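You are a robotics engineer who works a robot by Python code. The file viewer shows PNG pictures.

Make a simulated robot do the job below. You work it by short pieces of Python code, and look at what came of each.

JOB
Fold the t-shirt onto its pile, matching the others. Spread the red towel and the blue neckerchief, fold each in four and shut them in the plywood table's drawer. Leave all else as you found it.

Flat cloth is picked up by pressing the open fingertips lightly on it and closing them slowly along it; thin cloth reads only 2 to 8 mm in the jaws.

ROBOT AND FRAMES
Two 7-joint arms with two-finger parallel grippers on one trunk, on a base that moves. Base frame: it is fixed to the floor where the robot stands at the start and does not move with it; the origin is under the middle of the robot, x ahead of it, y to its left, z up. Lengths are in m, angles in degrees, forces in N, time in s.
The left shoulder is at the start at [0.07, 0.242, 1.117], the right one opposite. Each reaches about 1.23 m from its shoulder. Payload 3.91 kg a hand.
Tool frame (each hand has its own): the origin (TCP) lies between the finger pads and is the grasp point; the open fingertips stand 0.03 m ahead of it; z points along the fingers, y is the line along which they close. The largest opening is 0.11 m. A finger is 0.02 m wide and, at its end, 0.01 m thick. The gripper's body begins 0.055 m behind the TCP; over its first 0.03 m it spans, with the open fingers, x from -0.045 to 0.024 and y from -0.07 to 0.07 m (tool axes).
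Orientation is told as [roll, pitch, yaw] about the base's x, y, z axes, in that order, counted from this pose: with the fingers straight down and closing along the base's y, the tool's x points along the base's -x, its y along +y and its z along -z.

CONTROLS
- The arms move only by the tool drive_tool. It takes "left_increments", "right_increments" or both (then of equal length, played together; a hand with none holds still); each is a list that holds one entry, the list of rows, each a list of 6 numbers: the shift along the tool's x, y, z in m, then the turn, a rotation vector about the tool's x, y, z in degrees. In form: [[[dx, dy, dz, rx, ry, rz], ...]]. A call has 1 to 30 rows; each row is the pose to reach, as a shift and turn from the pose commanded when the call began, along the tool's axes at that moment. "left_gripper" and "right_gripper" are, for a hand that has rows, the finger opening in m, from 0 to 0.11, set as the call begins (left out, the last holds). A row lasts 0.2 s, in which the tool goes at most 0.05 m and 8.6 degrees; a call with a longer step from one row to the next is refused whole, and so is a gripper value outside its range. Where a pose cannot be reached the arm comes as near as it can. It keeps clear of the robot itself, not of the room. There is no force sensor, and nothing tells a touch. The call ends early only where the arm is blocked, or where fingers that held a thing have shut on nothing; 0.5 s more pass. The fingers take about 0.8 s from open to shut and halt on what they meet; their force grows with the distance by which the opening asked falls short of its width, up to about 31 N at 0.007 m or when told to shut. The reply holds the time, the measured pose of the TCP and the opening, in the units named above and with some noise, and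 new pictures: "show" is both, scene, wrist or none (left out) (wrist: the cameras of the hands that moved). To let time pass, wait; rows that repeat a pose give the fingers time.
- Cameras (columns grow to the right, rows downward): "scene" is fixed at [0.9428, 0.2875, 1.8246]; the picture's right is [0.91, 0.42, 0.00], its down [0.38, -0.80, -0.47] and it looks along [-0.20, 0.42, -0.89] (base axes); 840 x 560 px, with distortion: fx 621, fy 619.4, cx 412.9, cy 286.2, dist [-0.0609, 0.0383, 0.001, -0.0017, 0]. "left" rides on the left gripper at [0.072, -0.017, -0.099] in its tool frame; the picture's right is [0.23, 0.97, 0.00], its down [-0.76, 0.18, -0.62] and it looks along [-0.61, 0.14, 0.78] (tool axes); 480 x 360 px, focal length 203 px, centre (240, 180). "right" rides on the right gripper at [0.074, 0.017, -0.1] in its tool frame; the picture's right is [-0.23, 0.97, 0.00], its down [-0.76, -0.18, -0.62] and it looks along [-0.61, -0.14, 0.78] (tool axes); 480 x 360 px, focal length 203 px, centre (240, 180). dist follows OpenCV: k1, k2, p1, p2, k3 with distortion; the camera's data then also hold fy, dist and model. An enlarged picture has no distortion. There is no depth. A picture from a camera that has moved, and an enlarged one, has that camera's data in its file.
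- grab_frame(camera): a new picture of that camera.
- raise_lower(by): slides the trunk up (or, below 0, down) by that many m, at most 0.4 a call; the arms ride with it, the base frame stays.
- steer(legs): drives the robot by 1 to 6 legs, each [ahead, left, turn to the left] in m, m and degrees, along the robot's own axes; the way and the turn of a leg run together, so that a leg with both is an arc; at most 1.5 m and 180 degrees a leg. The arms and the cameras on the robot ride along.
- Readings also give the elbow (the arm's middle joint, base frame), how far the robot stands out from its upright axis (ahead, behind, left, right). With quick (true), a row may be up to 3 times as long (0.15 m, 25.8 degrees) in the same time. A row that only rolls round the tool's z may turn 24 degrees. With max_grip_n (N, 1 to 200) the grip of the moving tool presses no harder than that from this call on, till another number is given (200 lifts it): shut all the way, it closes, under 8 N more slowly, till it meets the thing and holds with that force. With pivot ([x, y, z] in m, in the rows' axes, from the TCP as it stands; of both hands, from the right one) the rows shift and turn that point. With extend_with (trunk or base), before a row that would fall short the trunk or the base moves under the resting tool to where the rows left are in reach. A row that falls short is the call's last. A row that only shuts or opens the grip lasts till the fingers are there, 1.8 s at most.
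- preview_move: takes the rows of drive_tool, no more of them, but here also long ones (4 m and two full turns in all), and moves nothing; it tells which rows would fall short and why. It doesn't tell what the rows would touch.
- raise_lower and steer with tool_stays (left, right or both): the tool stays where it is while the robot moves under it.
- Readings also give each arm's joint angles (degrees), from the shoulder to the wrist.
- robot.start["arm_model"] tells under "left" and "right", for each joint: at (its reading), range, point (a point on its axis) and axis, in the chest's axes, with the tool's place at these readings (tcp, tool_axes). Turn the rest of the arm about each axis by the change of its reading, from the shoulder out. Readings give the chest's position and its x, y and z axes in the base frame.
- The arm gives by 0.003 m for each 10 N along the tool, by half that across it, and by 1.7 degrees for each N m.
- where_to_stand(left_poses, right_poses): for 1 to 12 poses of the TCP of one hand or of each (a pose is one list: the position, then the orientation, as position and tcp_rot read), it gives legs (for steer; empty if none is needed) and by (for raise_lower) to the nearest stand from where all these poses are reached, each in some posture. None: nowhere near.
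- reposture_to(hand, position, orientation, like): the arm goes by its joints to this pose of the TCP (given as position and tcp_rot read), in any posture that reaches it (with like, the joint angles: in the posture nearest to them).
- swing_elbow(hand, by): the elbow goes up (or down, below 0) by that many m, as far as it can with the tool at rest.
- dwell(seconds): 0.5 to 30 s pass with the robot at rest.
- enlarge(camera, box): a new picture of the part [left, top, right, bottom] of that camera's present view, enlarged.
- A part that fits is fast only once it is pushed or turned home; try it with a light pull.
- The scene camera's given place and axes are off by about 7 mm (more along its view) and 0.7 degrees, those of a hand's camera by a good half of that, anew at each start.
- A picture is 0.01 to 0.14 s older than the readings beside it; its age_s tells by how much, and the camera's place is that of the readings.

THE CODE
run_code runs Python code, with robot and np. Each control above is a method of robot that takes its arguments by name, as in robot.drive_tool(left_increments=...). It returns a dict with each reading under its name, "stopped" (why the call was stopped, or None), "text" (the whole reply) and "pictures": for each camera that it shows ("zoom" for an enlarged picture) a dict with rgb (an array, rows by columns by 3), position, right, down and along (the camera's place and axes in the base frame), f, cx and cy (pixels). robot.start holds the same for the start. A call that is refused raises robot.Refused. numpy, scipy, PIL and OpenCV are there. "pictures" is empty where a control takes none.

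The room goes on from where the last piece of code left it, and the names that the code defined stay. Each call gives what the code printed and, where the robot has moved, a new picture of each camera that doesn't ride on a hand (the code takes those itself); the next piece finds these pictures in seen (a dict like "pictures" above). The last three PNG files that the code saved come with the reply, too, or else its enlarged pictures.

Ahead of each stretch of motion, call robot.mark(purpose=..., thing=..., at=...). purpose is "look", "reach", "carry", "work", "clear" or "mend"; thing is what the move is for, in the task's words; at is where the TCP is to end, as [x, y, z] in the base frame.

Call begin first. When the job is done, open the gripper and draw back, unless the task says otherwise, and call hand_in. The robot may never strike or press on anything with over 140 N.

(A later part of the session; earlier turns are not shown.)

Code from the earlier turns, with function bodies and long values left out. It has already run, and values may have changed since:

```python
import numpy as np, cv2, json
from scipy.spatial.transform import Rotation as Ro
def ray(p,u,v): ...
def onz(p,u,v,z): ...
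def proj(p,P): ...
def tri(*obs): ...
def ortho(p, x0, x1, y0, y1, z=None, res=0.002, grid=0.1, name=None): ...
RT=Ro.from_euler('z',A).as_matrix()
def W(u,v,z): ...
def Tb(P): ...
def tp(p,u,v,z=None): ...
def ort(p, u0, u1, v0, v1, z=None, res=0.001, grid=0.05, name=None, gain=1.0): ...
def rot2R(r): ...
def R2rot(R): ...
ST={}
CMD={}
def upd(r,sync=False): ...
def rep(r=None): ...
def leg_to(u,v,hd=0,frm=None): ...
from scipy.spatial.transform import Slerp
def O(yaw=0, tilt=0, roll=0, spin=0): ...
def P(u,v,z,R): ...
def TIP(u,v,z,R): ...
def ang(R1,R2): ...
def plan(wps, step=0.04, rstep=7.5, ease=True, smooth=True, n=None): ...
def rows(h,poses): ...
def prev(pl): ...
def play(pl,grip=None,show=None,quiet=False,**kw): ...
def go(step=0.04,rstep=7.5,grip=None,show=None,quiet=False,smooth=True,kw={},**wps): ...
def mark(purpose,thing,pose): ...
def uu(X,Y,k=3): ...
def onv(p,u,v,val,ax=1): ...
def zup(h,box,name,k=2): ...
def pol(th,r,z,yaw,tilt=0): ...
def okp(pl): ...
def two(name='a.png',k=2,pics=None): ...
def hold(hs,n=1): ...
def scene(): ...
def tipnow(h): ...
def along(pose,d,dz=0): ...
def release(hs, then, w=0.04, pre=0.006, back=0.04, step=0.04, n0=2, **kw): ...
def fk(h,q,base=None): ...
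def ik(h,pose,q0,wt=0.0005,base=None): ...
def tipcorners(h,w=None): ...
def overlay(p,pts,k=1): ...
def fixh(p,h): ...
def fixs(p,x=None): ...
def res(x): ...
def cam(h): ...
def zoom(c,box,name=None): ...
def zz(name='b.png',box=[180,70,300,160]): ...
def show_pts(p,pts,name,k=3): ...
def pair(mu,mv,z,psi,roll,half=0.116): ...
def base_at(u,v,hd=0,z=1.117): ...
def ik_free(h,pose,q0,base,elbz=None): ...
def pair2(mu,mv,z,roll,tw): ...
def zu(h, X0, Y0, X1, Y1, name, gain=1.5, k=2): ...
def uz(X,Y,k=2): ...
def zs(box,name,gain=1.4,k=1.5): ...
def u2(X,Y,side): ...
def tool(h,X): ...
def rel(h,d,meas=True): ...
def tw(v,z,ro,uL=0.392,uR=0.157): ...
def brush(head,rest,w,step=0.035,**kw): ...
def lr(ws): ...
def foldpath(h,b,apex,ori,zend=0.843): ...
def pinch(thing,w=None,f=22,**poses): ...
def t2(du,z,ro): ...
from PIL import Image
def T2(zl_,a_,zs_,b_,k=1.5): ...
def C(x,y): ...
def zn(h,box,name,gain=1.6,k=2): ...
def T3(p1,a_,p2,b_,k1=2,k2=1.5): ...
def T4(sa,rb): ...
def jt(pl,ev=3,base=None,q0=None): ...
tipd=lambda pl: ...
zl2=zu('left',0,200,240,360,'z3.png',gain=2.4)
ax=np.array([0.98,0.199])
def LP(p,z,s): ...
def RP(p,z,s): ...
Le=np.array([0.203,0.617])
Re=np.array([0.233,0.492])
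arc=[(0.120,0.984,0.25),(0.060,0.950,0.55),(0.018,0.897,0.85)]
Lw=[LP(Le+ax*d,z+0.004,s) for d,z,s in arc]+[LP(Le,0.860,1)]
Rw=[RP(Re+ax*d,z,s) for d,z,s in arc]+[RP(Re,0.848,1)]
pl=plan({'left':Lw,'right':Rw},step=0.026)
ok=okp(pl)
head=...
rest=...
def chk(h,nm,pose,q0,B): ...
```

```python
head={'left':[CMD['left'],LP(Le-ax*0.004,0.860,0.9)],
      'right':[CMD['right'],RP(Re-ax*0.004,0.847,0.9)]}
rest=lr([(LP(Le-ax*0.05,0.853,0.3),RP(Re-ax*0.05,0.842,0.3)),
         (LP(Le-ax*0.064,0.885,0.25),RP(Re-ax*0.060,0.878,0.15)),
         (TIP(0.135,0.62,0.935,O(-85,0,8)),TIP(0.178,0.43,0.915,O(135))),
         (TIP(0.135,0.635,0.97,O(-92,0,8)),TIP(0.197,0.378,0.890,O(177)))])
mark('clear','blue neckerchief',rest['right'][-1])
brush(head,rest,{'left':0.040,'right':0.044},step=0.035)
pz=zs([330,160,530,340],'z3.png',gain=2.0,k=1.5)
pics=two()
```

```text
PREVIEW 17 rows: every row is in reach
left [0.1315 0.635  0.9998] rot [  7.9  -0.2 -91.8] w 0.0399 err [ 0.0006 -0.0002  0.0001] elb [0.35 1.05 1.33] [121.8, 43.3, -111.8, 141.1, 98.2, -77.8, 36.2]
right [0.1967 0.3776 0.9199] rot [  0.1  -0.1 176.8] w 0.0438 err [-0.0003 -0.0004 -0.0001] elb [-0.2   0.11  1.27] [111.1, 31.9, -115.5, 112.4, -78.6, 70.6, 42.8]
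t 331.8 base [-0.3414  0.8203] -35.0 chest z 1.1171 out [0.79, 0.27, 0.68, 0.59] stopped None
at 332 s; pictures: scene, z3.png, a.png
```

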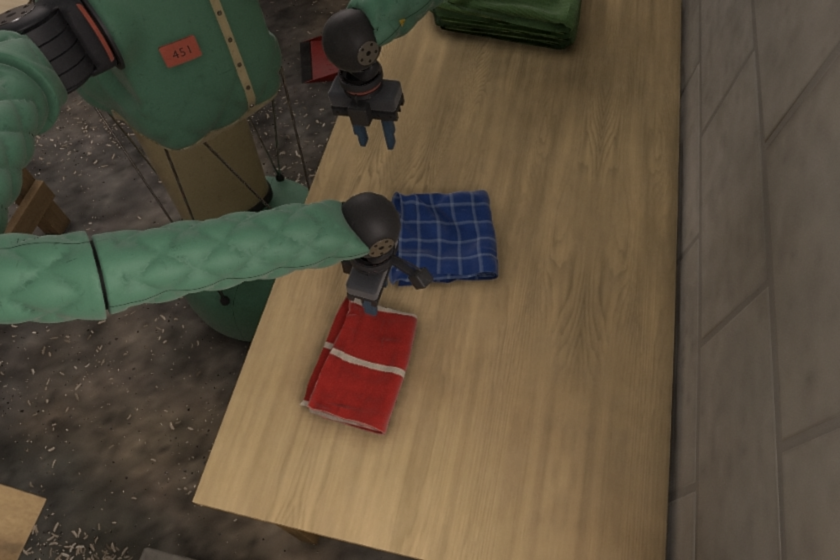

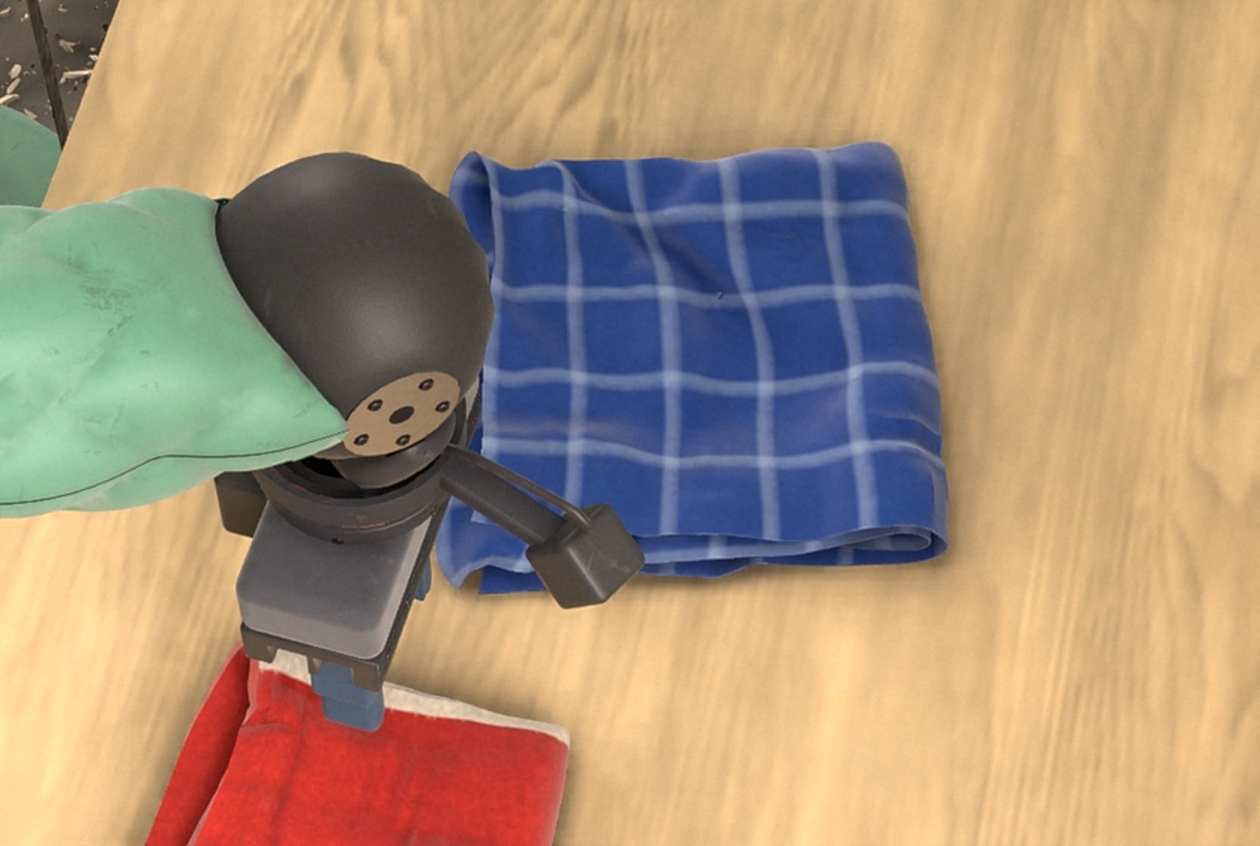

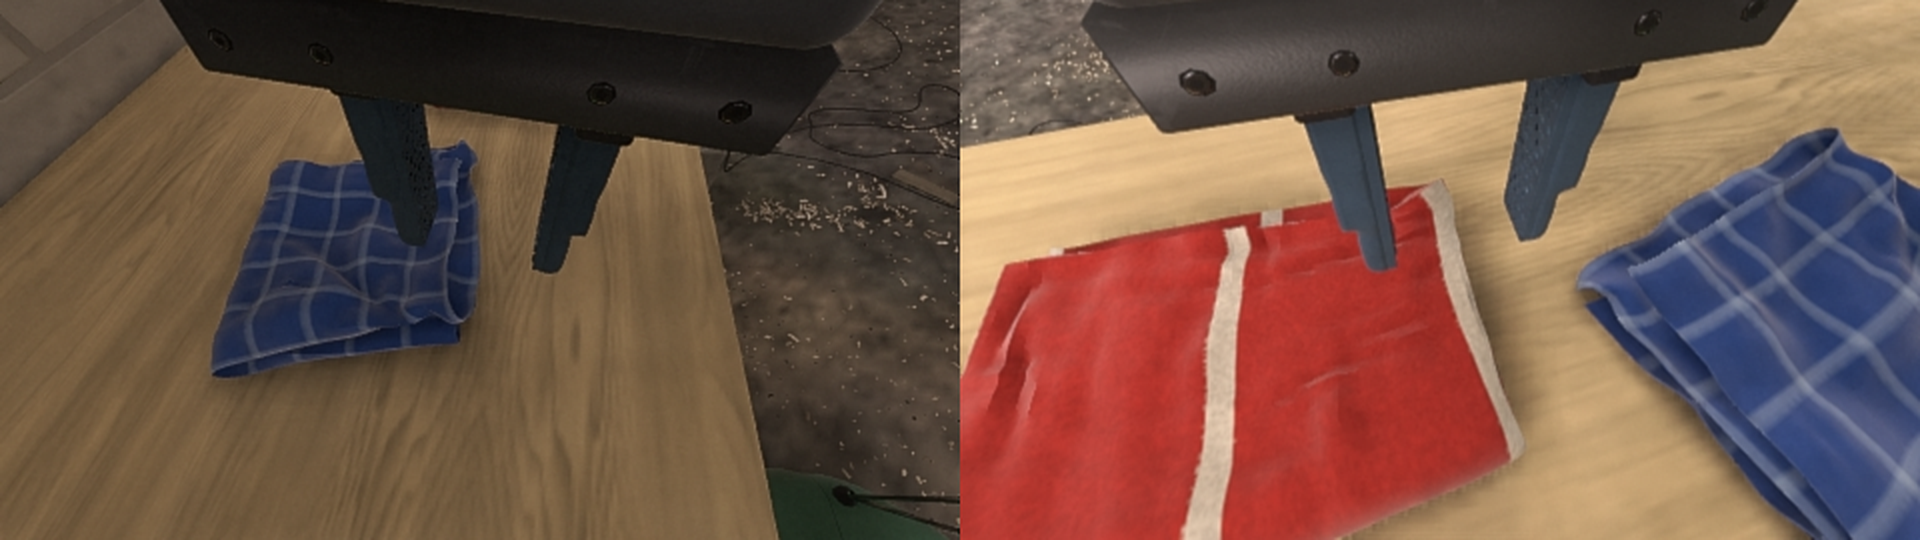

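```python
zr=zu('right',200,170,320,330,'z2.png',gain=1.5)
pz=zs([335,280,425,350],'z3.png',gain=1.5,k=1.5)
ort(pics[1],0.08,0.33,0.28,0.48,z=0.84,res=0.0003,grid=0.02,name='o.png',gain=1.3)
```

```text
at 332 s; pictures: z2.png, z3.png, o.png
```

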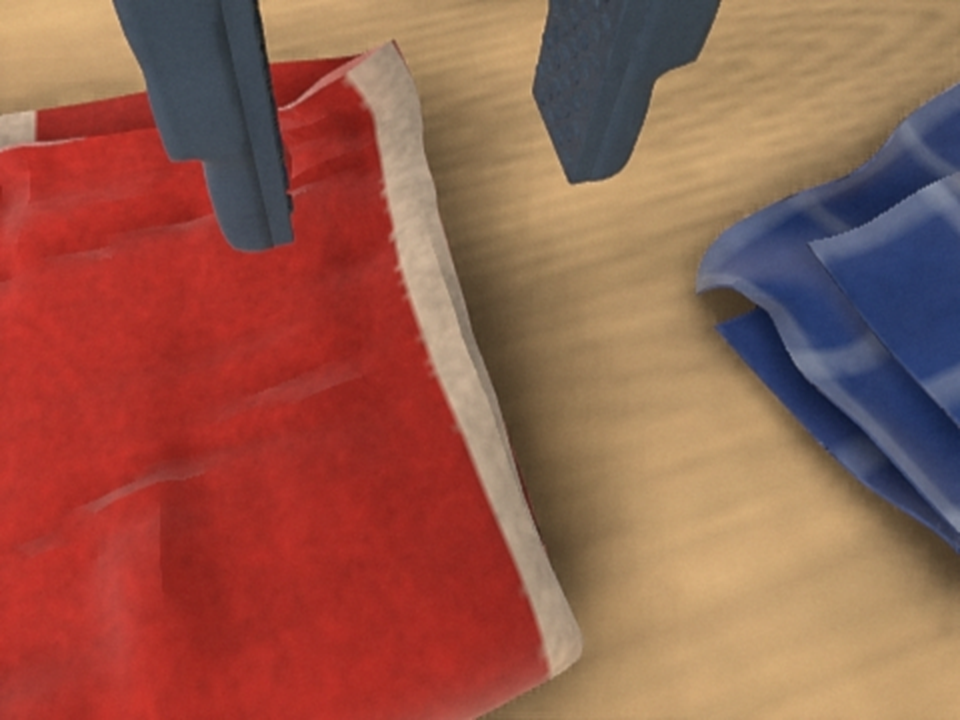

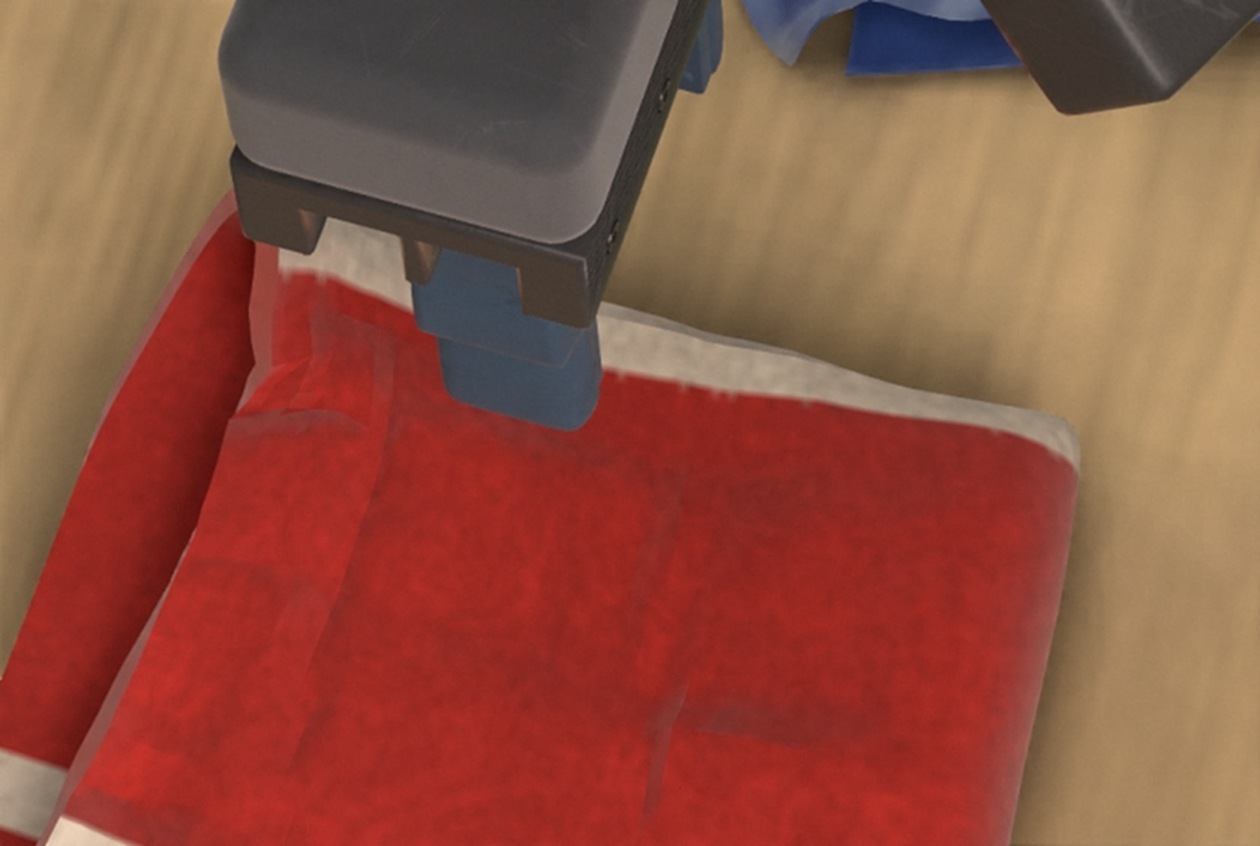

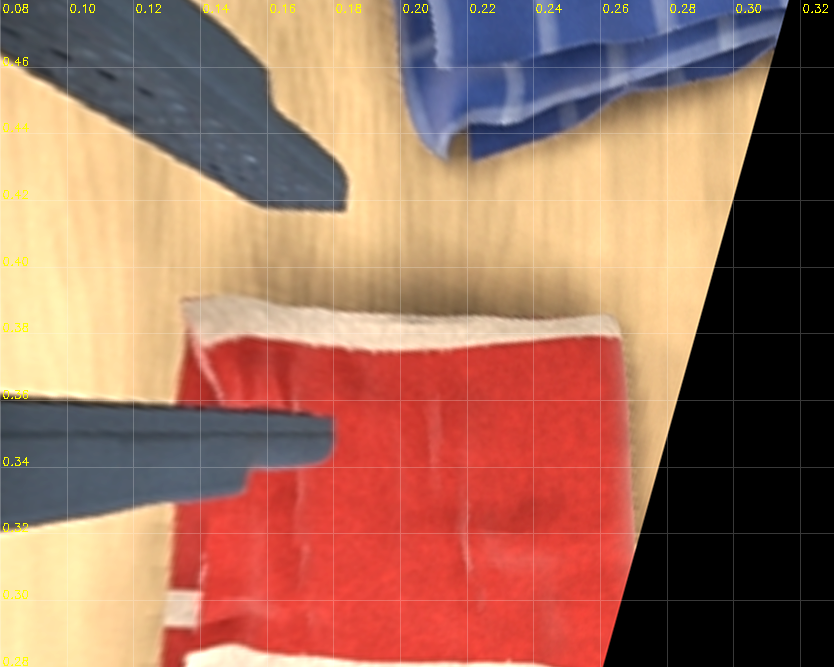

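```python
pinch('red towel',f=28,right=TIP(0.198,0.3725,0.822,O(178,0,7)))
zr=zu('right',170,160,330,280,'z2.png',gain=1.6)
pz=zs([290,270,440,440],'z3.png',gain=1.5,k=1.5)
```

```text
left [0.1317 0.6356 0.9997] rot [  7.9  -0.2 -91.7] w 0.0399 err [ 0.0009  0.0005 -0.    ] elb [0.35 1.05 1.33] [121.8, 43.3, -111.8, 140.9, 98.3, -77.8, 36.1]
right [0.1993 0.3777 0.8576] rot [  7.4   0.2 178.1] w 0.0097 err [0.0012 0.0016 0.0058] elb [-0.17  0.12  1.26] [109.1, 28.0, -120.2, 112.4, -87.6, 69.7, 47.3]
t 336.4 base [-0.3413  0.8204] -35.0 chest z 1.1166 out [0.78, 0.27, 0.68, 0.56] stopped None
at 337 s; pictures: scene, z2.png, z3.png
```

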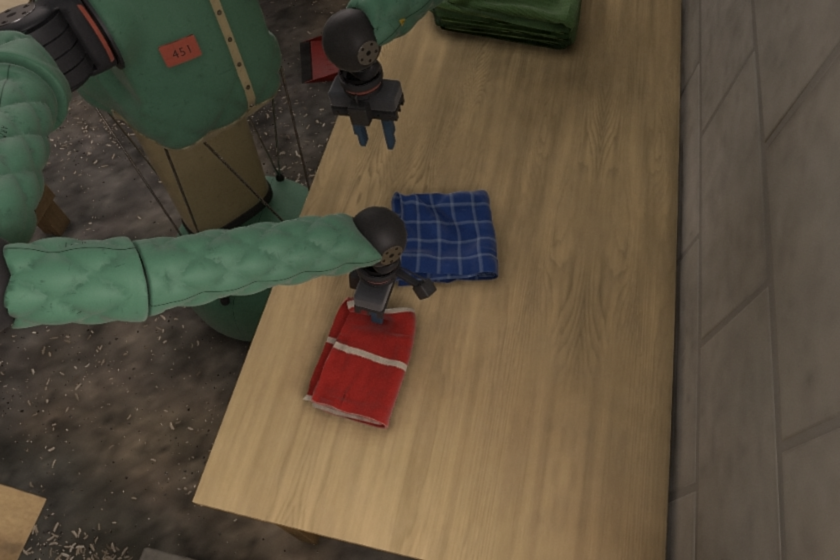

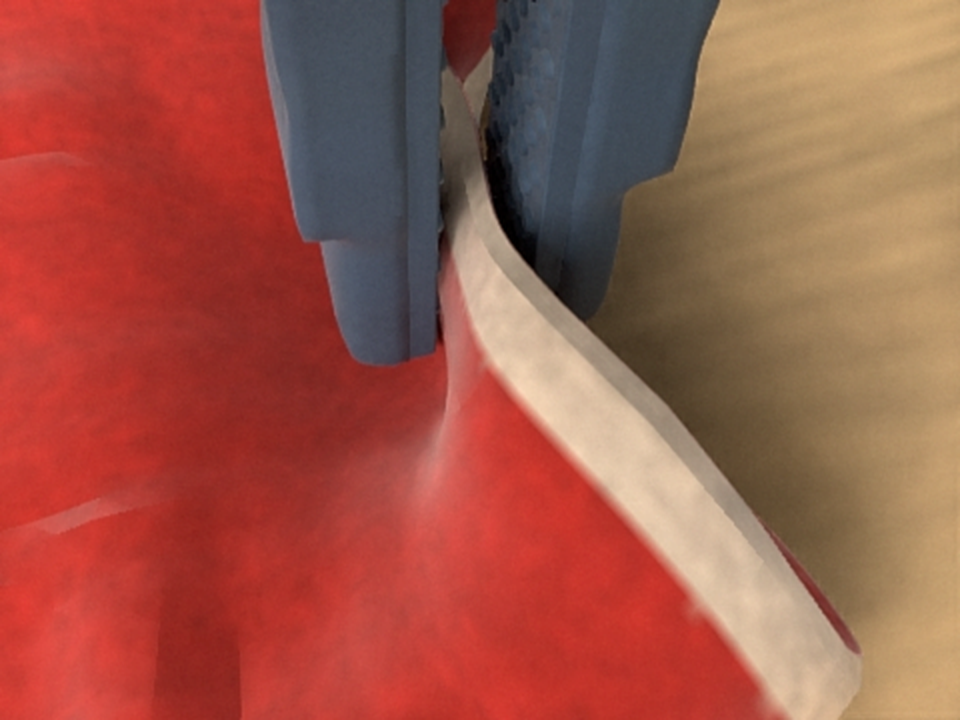

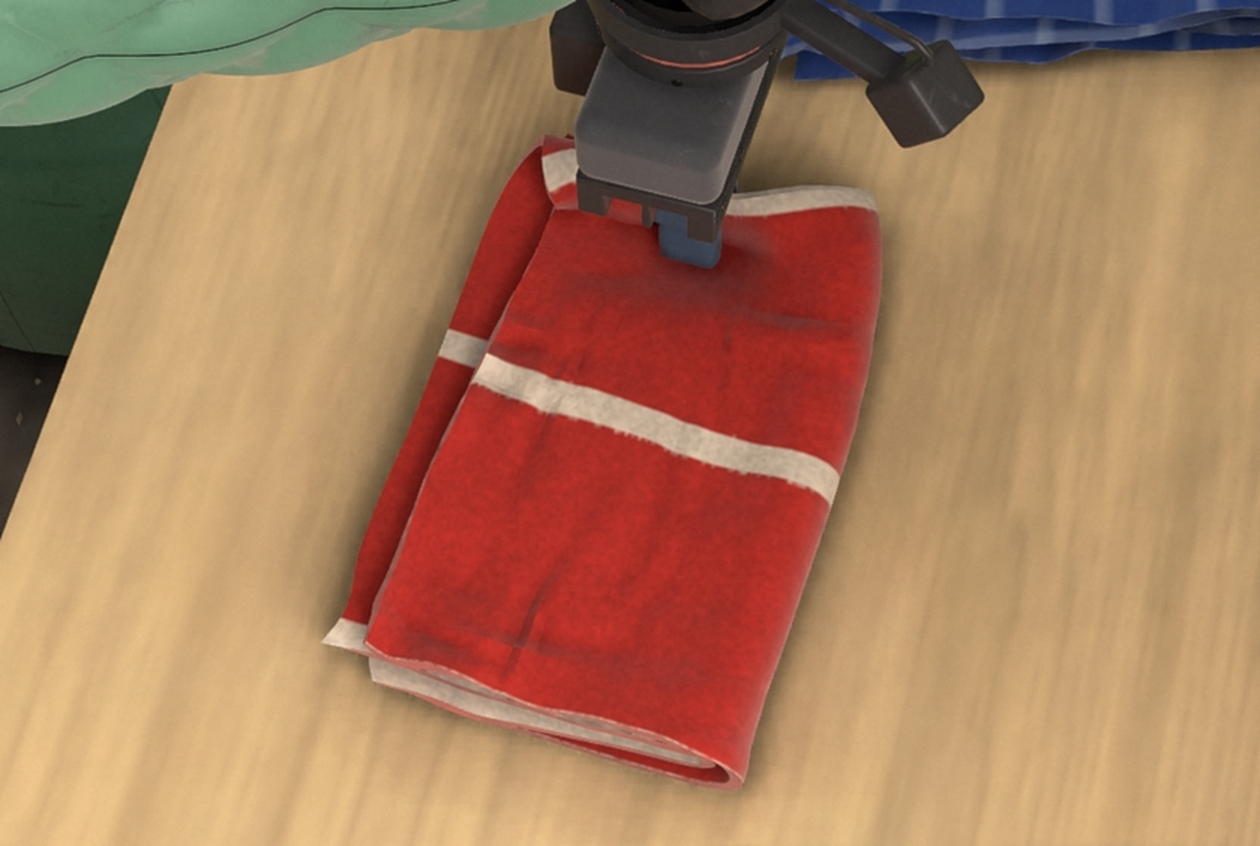

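```python
t1=TIP(0.198,0.362,0.885,O(178,0,7))
mark('carry','red towel',t1)
go(step=0.02,right=[t1],grip=0.0,kw={'max_grip_n':30})
zr=zu('right',150,160,370,325,'z2.png',gain=1.6)
pz=zs([290,270,440,440],'z3.png',gain=1.5,k=1.5)
zl=zu('left',170,130,370,200,'z1.png',gain=2.0)
```

```text
left [0.1316 0.6349 1.    ] rot [  7.9  -0.2 -91.7] w 0.0399 err [ 0.0008 -0.0002  0.0003] elb [0.35 1.05 1.33] [121.9, 43.3, -111.8, 141.0, 98.4, -77.9, 36.1]
right [0.1989 0.3657 0.9149] rot [  6.9   0.  178.1] w 0.0081 err [0.0008 0.0001 0.0001] elb [-0.19  0.12  1.29] [112.8, 29.9, -118.1, 112.5, -82.8, 72.7, 44.0]
t 338.0 base [-0.3414  0.8203] -35.0 chest z 1.1161 out [0.79, 0.27, 0.68, 0.57] stopped None
at 338 s; pictures: scene, z2.png, z3.png, z1.png
```

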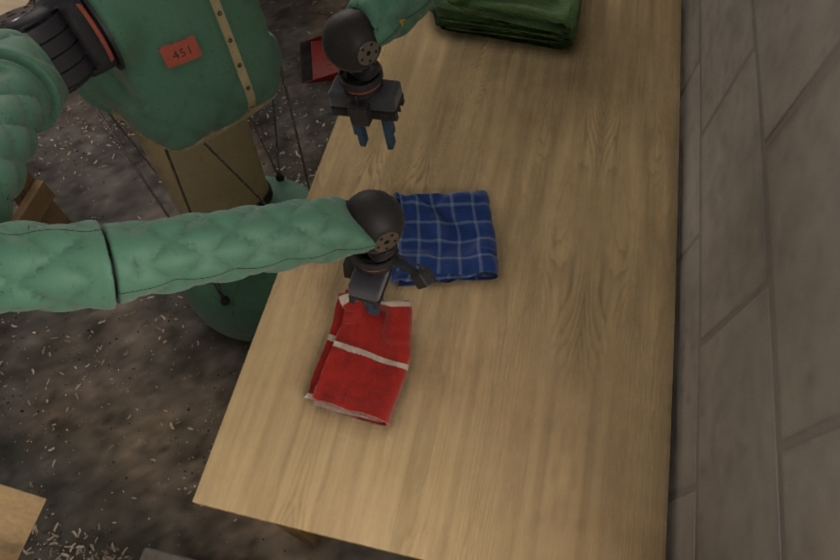

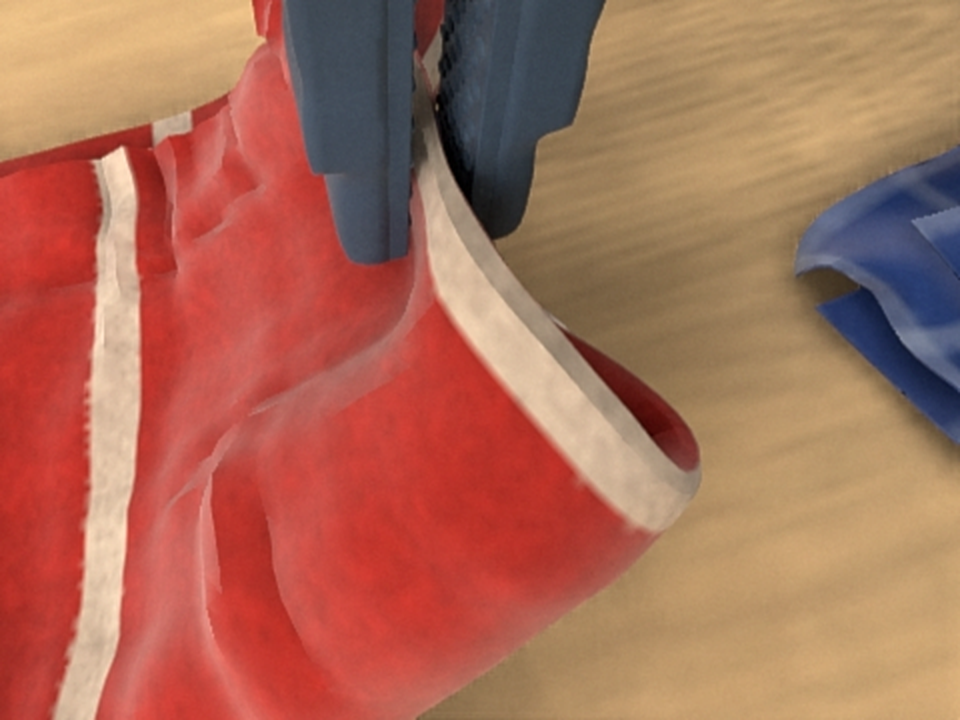

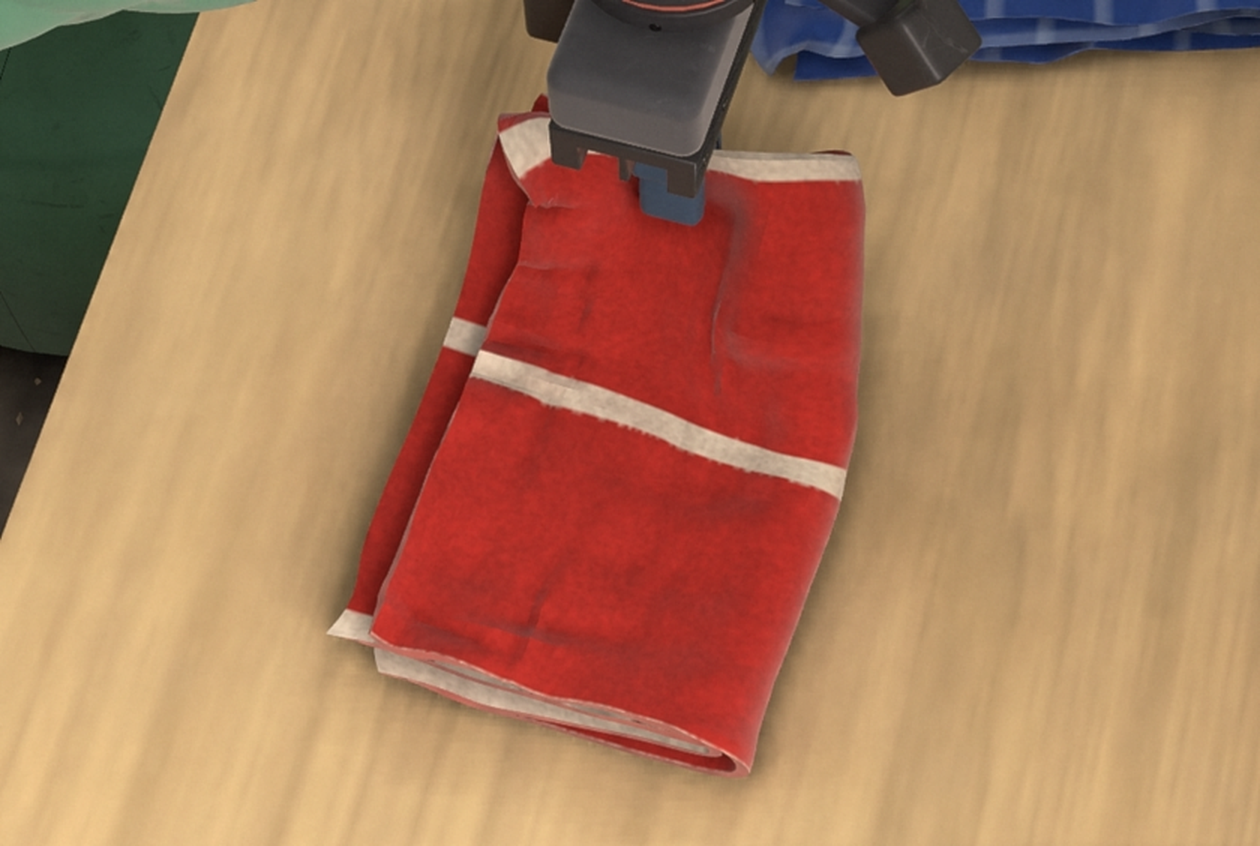

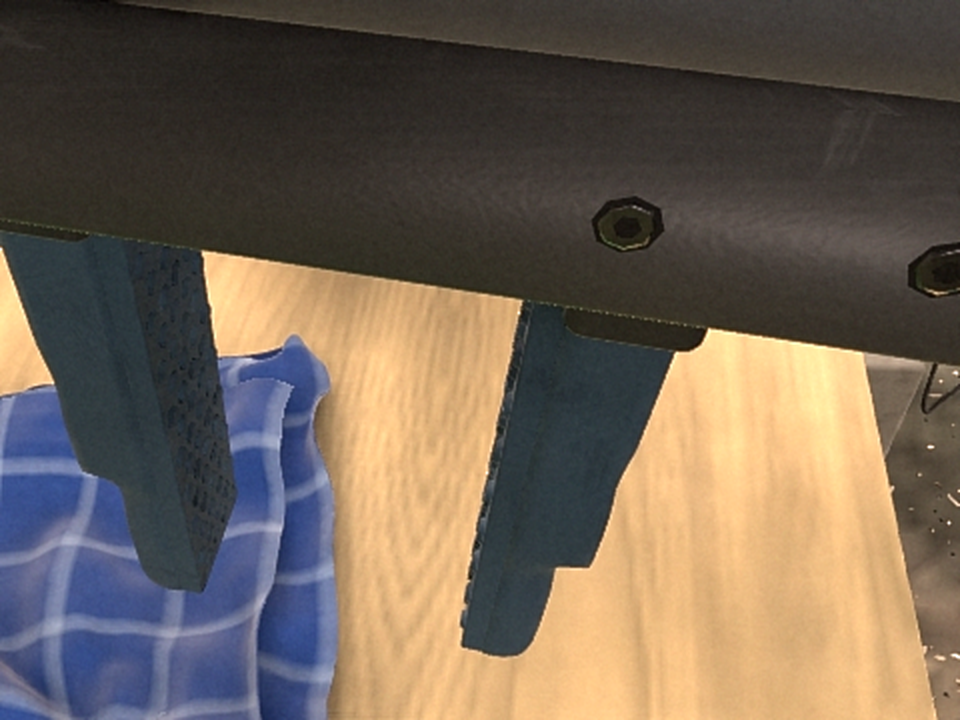

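```python
Rw=[TIP(0.199,0.315,0.985,O(178,0,3)),TIP(0.20,0.305,1.125,O(178,0,0))]
pl=plan({'right':Rw},step=0.035)
assert okp(pl)
mark('carry','red towel',Rw[-1])
play(pl)
pS=scene()
ort(pS,-1.0,0.1,-0.2,1.2,z=0.0,res=0.0016,grid=0.1,name='o.png',gain=2.0)
ort(zl2,-1.0,0.1,-0.4,1.0,z=0.0,res=0.0016,grid=0.1,name='o2.png',gain=2.0)
pz=zs([280,130,480,330],'z3.png',gain=1.5,k=1.5)
```

```text
PREVIEW 9 rows: every row is in reach
left [0.1312 0.6348 0.9998] rot [  7.9  -0.2 -91.7] w 0.0399 err [ 0.0004 -0.0003  0.0001] elb [0.35 1.05 1.32] [121.9, 43.3, -111.8, 141.0, 98.4, -77.9, 36.1]
right [0.1999 0.3053 1.1555] rot [  0.1   0.1 177.9] w 0.008 err [-0.0001  0.0003  0.0005] elb [-0.27  0.12  1.36] [123.6, 36.2, -108.1, 102.7, -64.1, 87.0, 28.7]
t 340.4 base [-0.3414  0.8203] -35.0 chest z 1.1158 out [0.83, 0.27, 0.68, 0.62] stopped None
at 342 s; pictures: scene, o.png, o2.png, z3.png
```

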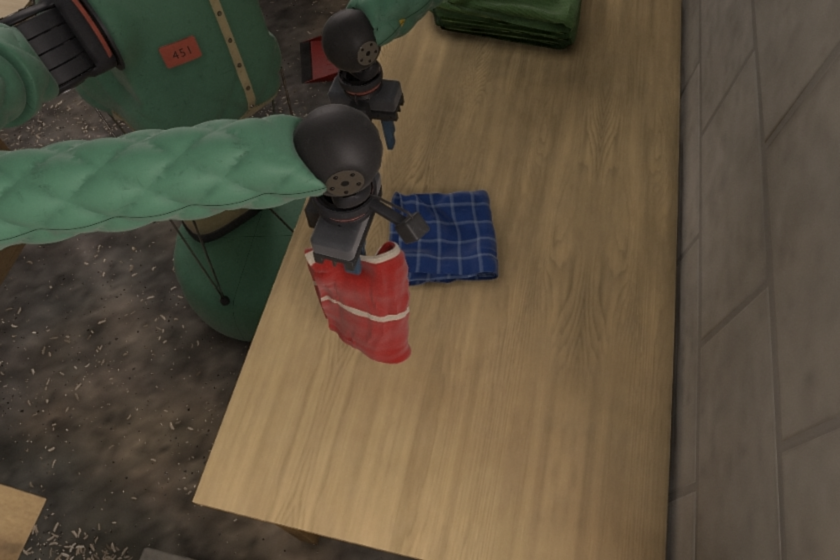

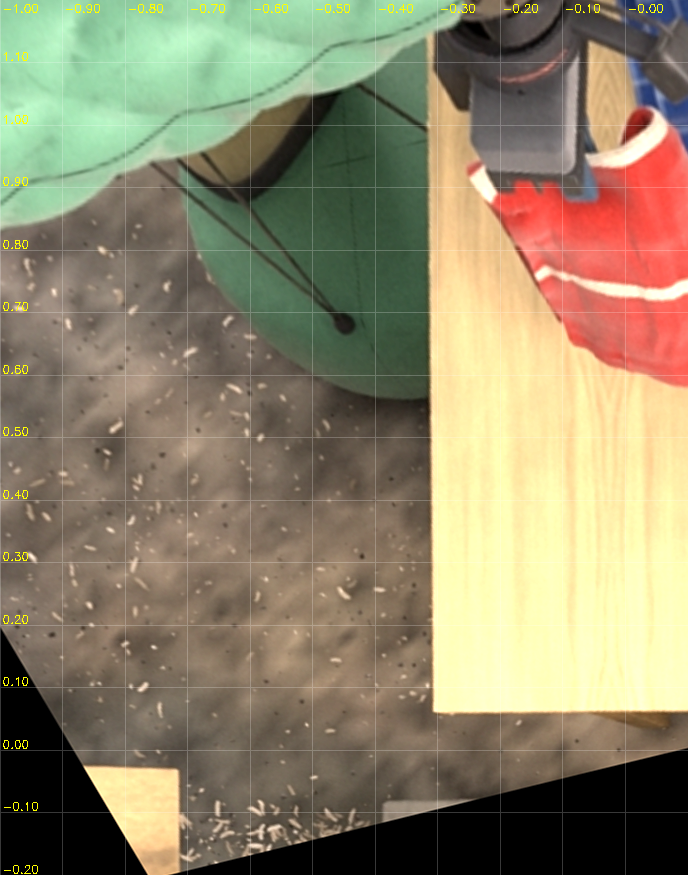

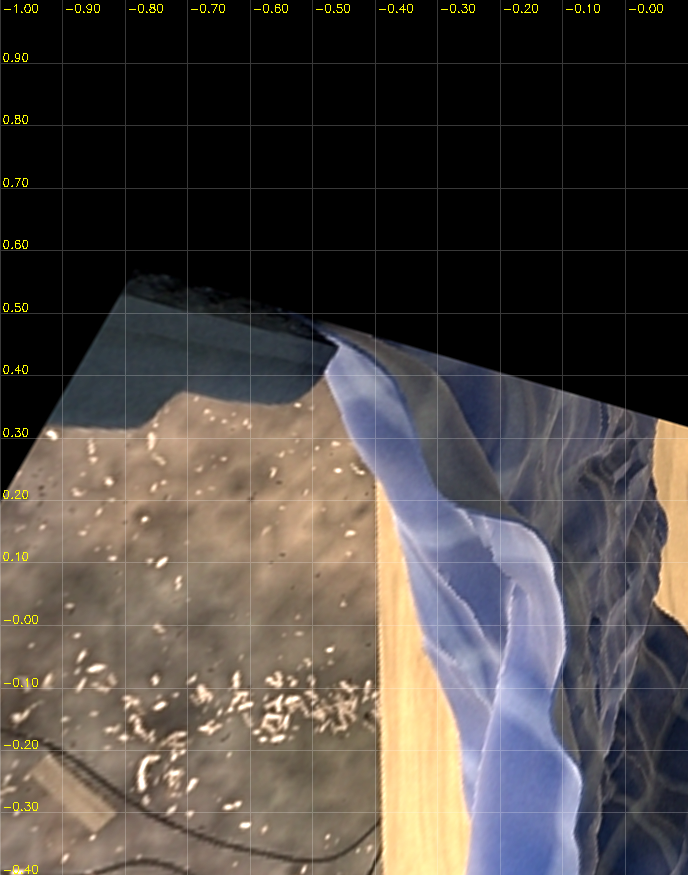

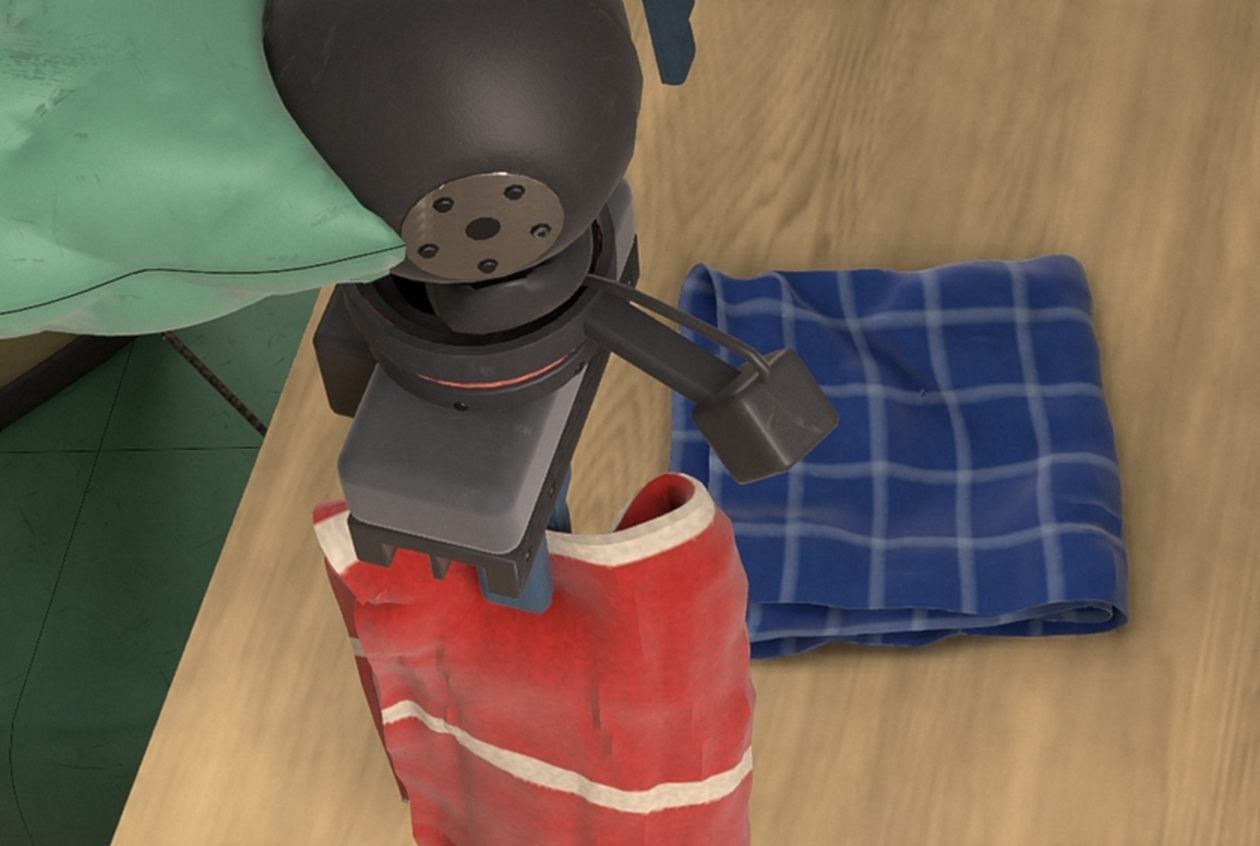

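```python
pics=two()
def simpath(h,poses,q0,B,nm):
    q=np.array(q0,float)
    for ps in poses:
        q,e=ik(h,ps,q,base=B)
    print(' ',h,nm,np.round(q),round(e,3),np.round(Tb(fk(h,q,B)[2][3]),2)); return q
def seg(h,q0,B,goal,nm,n=8):
    p0,R0,_=fk(h,q0,B); sl=Slerp([0,1],Ro.from_matrix([R0,goal[1]]))
    return simpath(h,[(p0+(goal[0]-p0)*t,sl(t).as_matrix()) for t in np.linspace(0,1,n+1)[1:]],q0,B,nm)
qL=np.array(ST['left_joint angles']);qR=np.array(ST['right_joint angles'])
for st in [(-0.35,0.55,40)]:
    B=base_at(*st);print(st)
    q=seg('left',qL,B,P(-0.027,1.145,0.75,O(-55,0,70)),'H1')
    q=seg('left',q,B,P(-0.33,1.145,0.75,O(-55,0,70)),'H2')
    q=seg('left',q,B,TIP(-0.1,0.95,1.0,O(-70)),'up')
    q=seg('left',q,B,TIP(0.35,0.655,0.82,O(-77)),'N')
    q=seg('left',q,B,TIP(-0.22,1.08,0.73,O(0,10)),'D')
    q=seg('right',qR,B,TIP(-0.06,1.22,0.93,O(270,0,0)),'T0')
    q=seg('right',q,B,TIP(-0.22,1.22,0.73,O(270,-10,-20)),'T1')
    q=seg('right',q,B,TIP(0.385,0.525,0.82,O(101)),'N')
    q=seg('right',q,B,TIP(-0.08,1.08,0.73,O(180,0,20)),'D')
```

```text
(-0.35, 0.55, 40)
  left H1 [ -7.  34. -16. 133.  -5. -52. -52.] 0.0 [-0.65  0.99  0.66]
  left H2 [-60.  41.  25. 143.   2. -21. -46.] 0.0 [-0.93  0.84  0.88]
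  left up [  70.   45.  -51.  143.  102. -115.  -14.] 0.0 [-0.38  1.3   1.  ]
  left N [  71.   -8.  -79.   87.   71. -102.  -26.] 0.0 [0.01 1.02 0.95]
  left D [ 35.  82. -60. 144.  63. -72.  23.] 0.003 [-0.73  1.23  1.04]
  right T0 [ 108.   -7. -107.   84.  -68.   75.   35.] 0.0 [0.19 0.8  1.27]
  right T1 [  91.  -11. -111.   88.  -79.   48.   42.] 0.0 [0.18 0.84 1.11]
  right N [ 120.   84. -130.  126.  -94.   81.  160.] 0.0 [0.27 0.04 1.12]
  right D [  92.   -4. -111.   92.  -74.   83.  133.] 0.0 [0.23 0.8  1.12]
at 342 s; pictures: a.png
```

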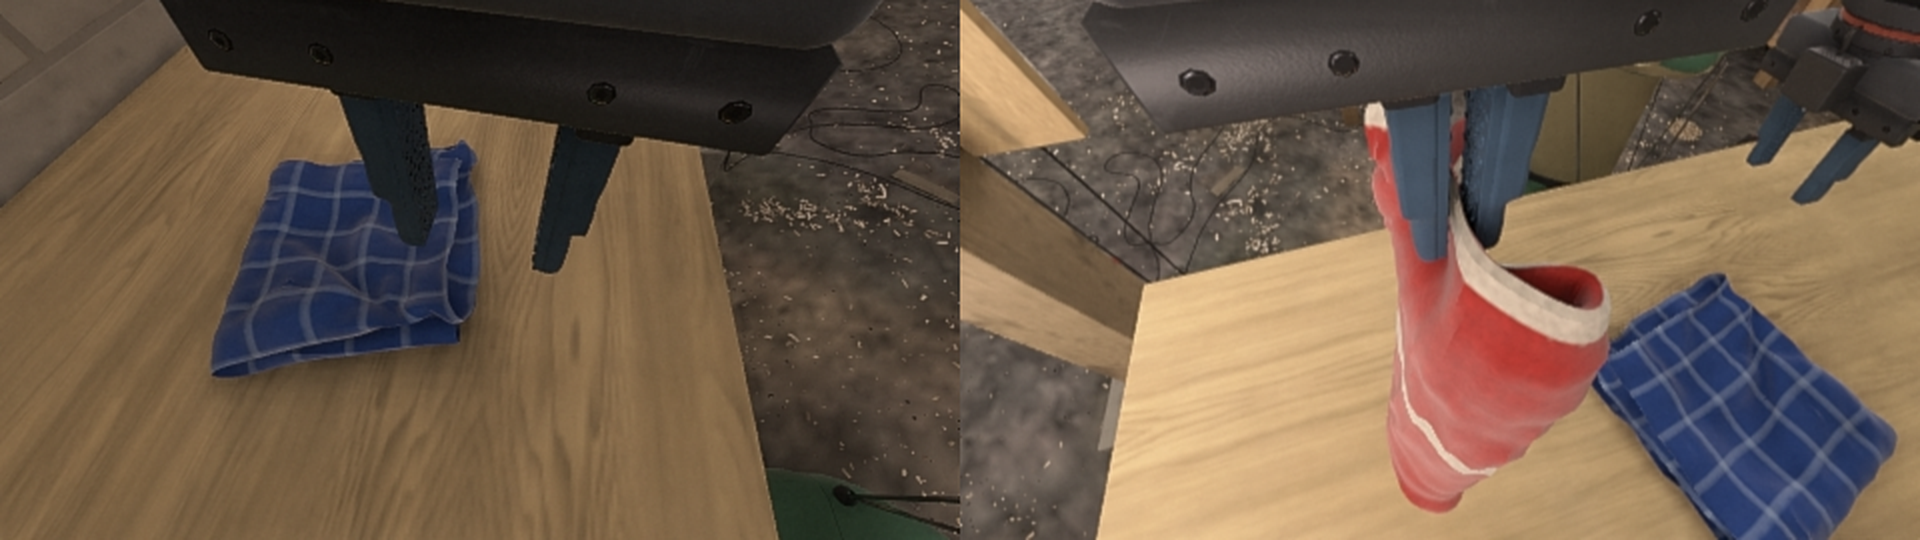

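```python
l=leg_to(-0.345,0.555,36); print(l)
mark('carry','red towel',TIP(0.31,0.91,1.125,O(249)))
r=robot.steer(legs=[l]); upd(r,True); rep(); print(r['text'][:300])
pics=two()
```

```text
[-0.006345703768028494, -0.28298411638265725, 71.0]
left [-0.0152  0.9361  0.9996] rot [  7.9  -0.2 -21.4] w 0.0399 err [0. 0. 0.] elb [-0.34  1.28  1.32] [121.9, 43.3, -111.8, 141.1, 98.4, -77.9, 36.1]
right [0.3186 0.8898 1.155 ] rot [   0.1    0.1 -111.6] w 0.0078 err [0. 0. 0.] elb [0.34 0.38 1.36] [123.5, 36.2, -108.1, 102.7, -64.1, 87.0, 28.6]
t 345.8 base [-0.3475  0.5521] 35.6 chest z 1.1158 out [0.83, 0.27, 0.68, 0.62] stopped None
t: 345.8
left_position: [0.3563, 1.1897, 0.9996]
left_tcp_rot: [7.9, -0.2, -9.2]
left_gripper_width: 0.0399
left_joint angles: [121.9, 43.3, -111.8, 141.1, 98.4, -77.9, 36.1]
left_elbow: [-0.03, 1.461, 1.325]
right_position: [0.6924, 1.215, 1.155]
right_tcp_rot: [0.1, 0.1, -99.4]
right_gripper_width
at 347 s; pictures: scene, a.png
```

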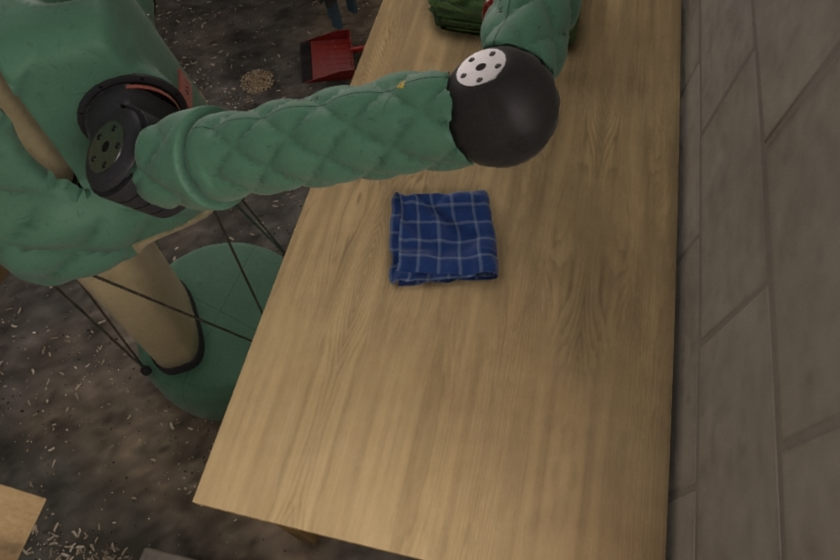

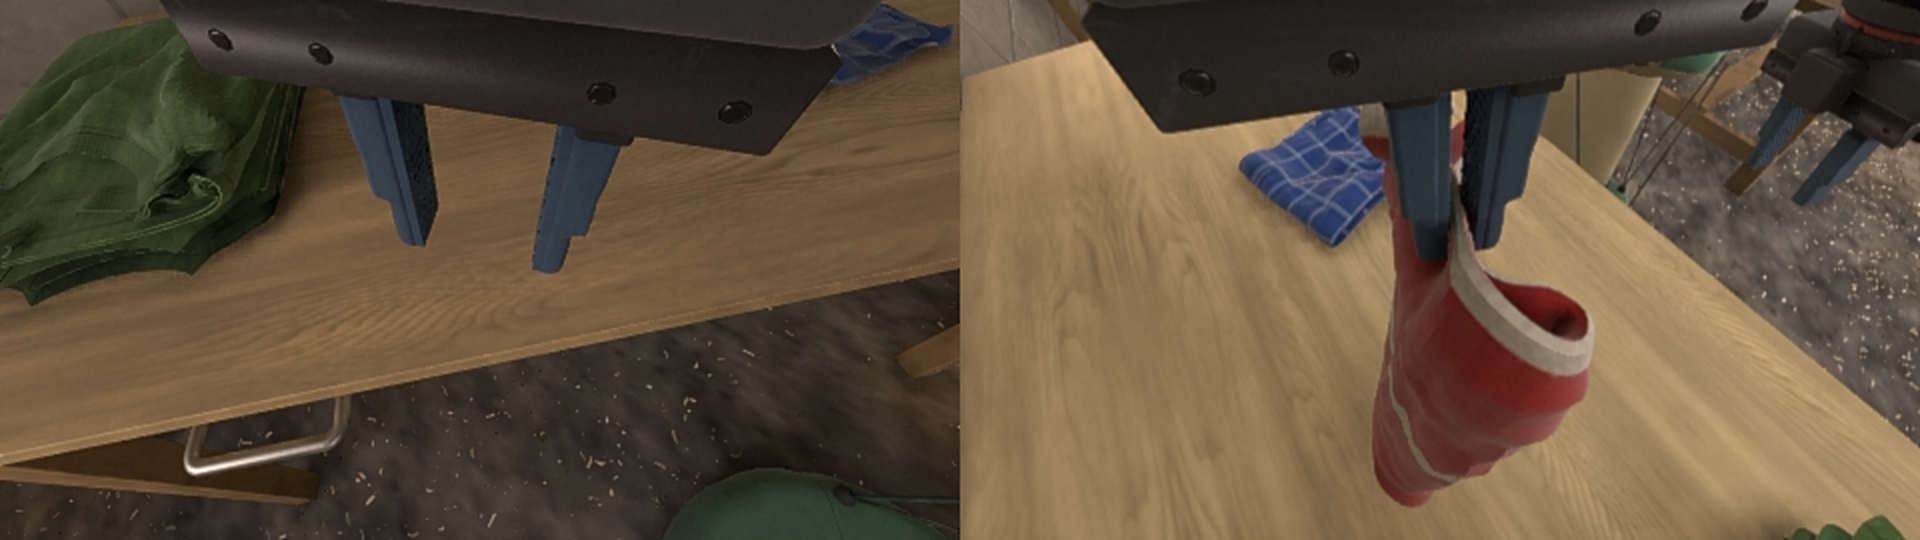

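```python
zh1=zu('left',70,270,200,350,'z1.png',gain=2.0)
def Hh(al,be):
    R=O(-90,0,90-al)
    for s in (1,-1):
        R2=R@Ro.from_euler('y',s*be,degrees=True).as_matrix()
        if (RT.T@R2[:,2])[1]*be>=0: return R2
RH=Hh(35,5); print(np.round(RT.T@RH,2))
bar=W(-0.027,1.145,0.75)
pre=(bar-0.085*RH[:,2],RH)
Lw=[P(-0.06,1.07,0.93,O(-55,0,30)),pre]
pl=plan({'left':Lw},step=0.035)
ok=okp(pl); jt(pl)
if ok:
    mark('reach','drawer',(bar,RH))
    play(pl,grip={'left':0.04})
    pL=cam('left');Image.fromarray(np.clip(np.rot90(pL['rgb'],2)*1.8,0,255).astype(np.uint8)).resize((1440,1080),Image.LANCZOS).save('l.png')
```

```text
[[-0.07  0.57  0.82]
 [ 1.    0.    0.09]
 [ 0.05  0.82 -0.57]]
PREVIEW 12 rows: left hand would fall short: row 4, 5, 6, 7, 8, 9, 10, 11, 12 (row 4: joint 4 at its end (1 is at the shoulder); short by 0.03 m and 8.0 degrees; another posture of the arm reaches the last pose; with extend_with the robot looks for a place from which the rows are in reach)
left 2 [ 121.   55. -118.  144.   81.  -77.   16.] 0.0 [-0.43  1.3   1.28]
left 5 [  26.   44.  -18.  144.   47. -115.  -40.] 0.165 [-0.47  1.2   0.78]
left 8 [   9.  -10.   24.  144.   20. -115. -121.] 0.0565 [-0.29  0.79  0.6 ]
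left 11 [   2.  -11.   33.  139.   39. -102. -137.] 0.0 [-0.34  0.75  0.58]
at 348 s; pictures: scene, z1.png
```

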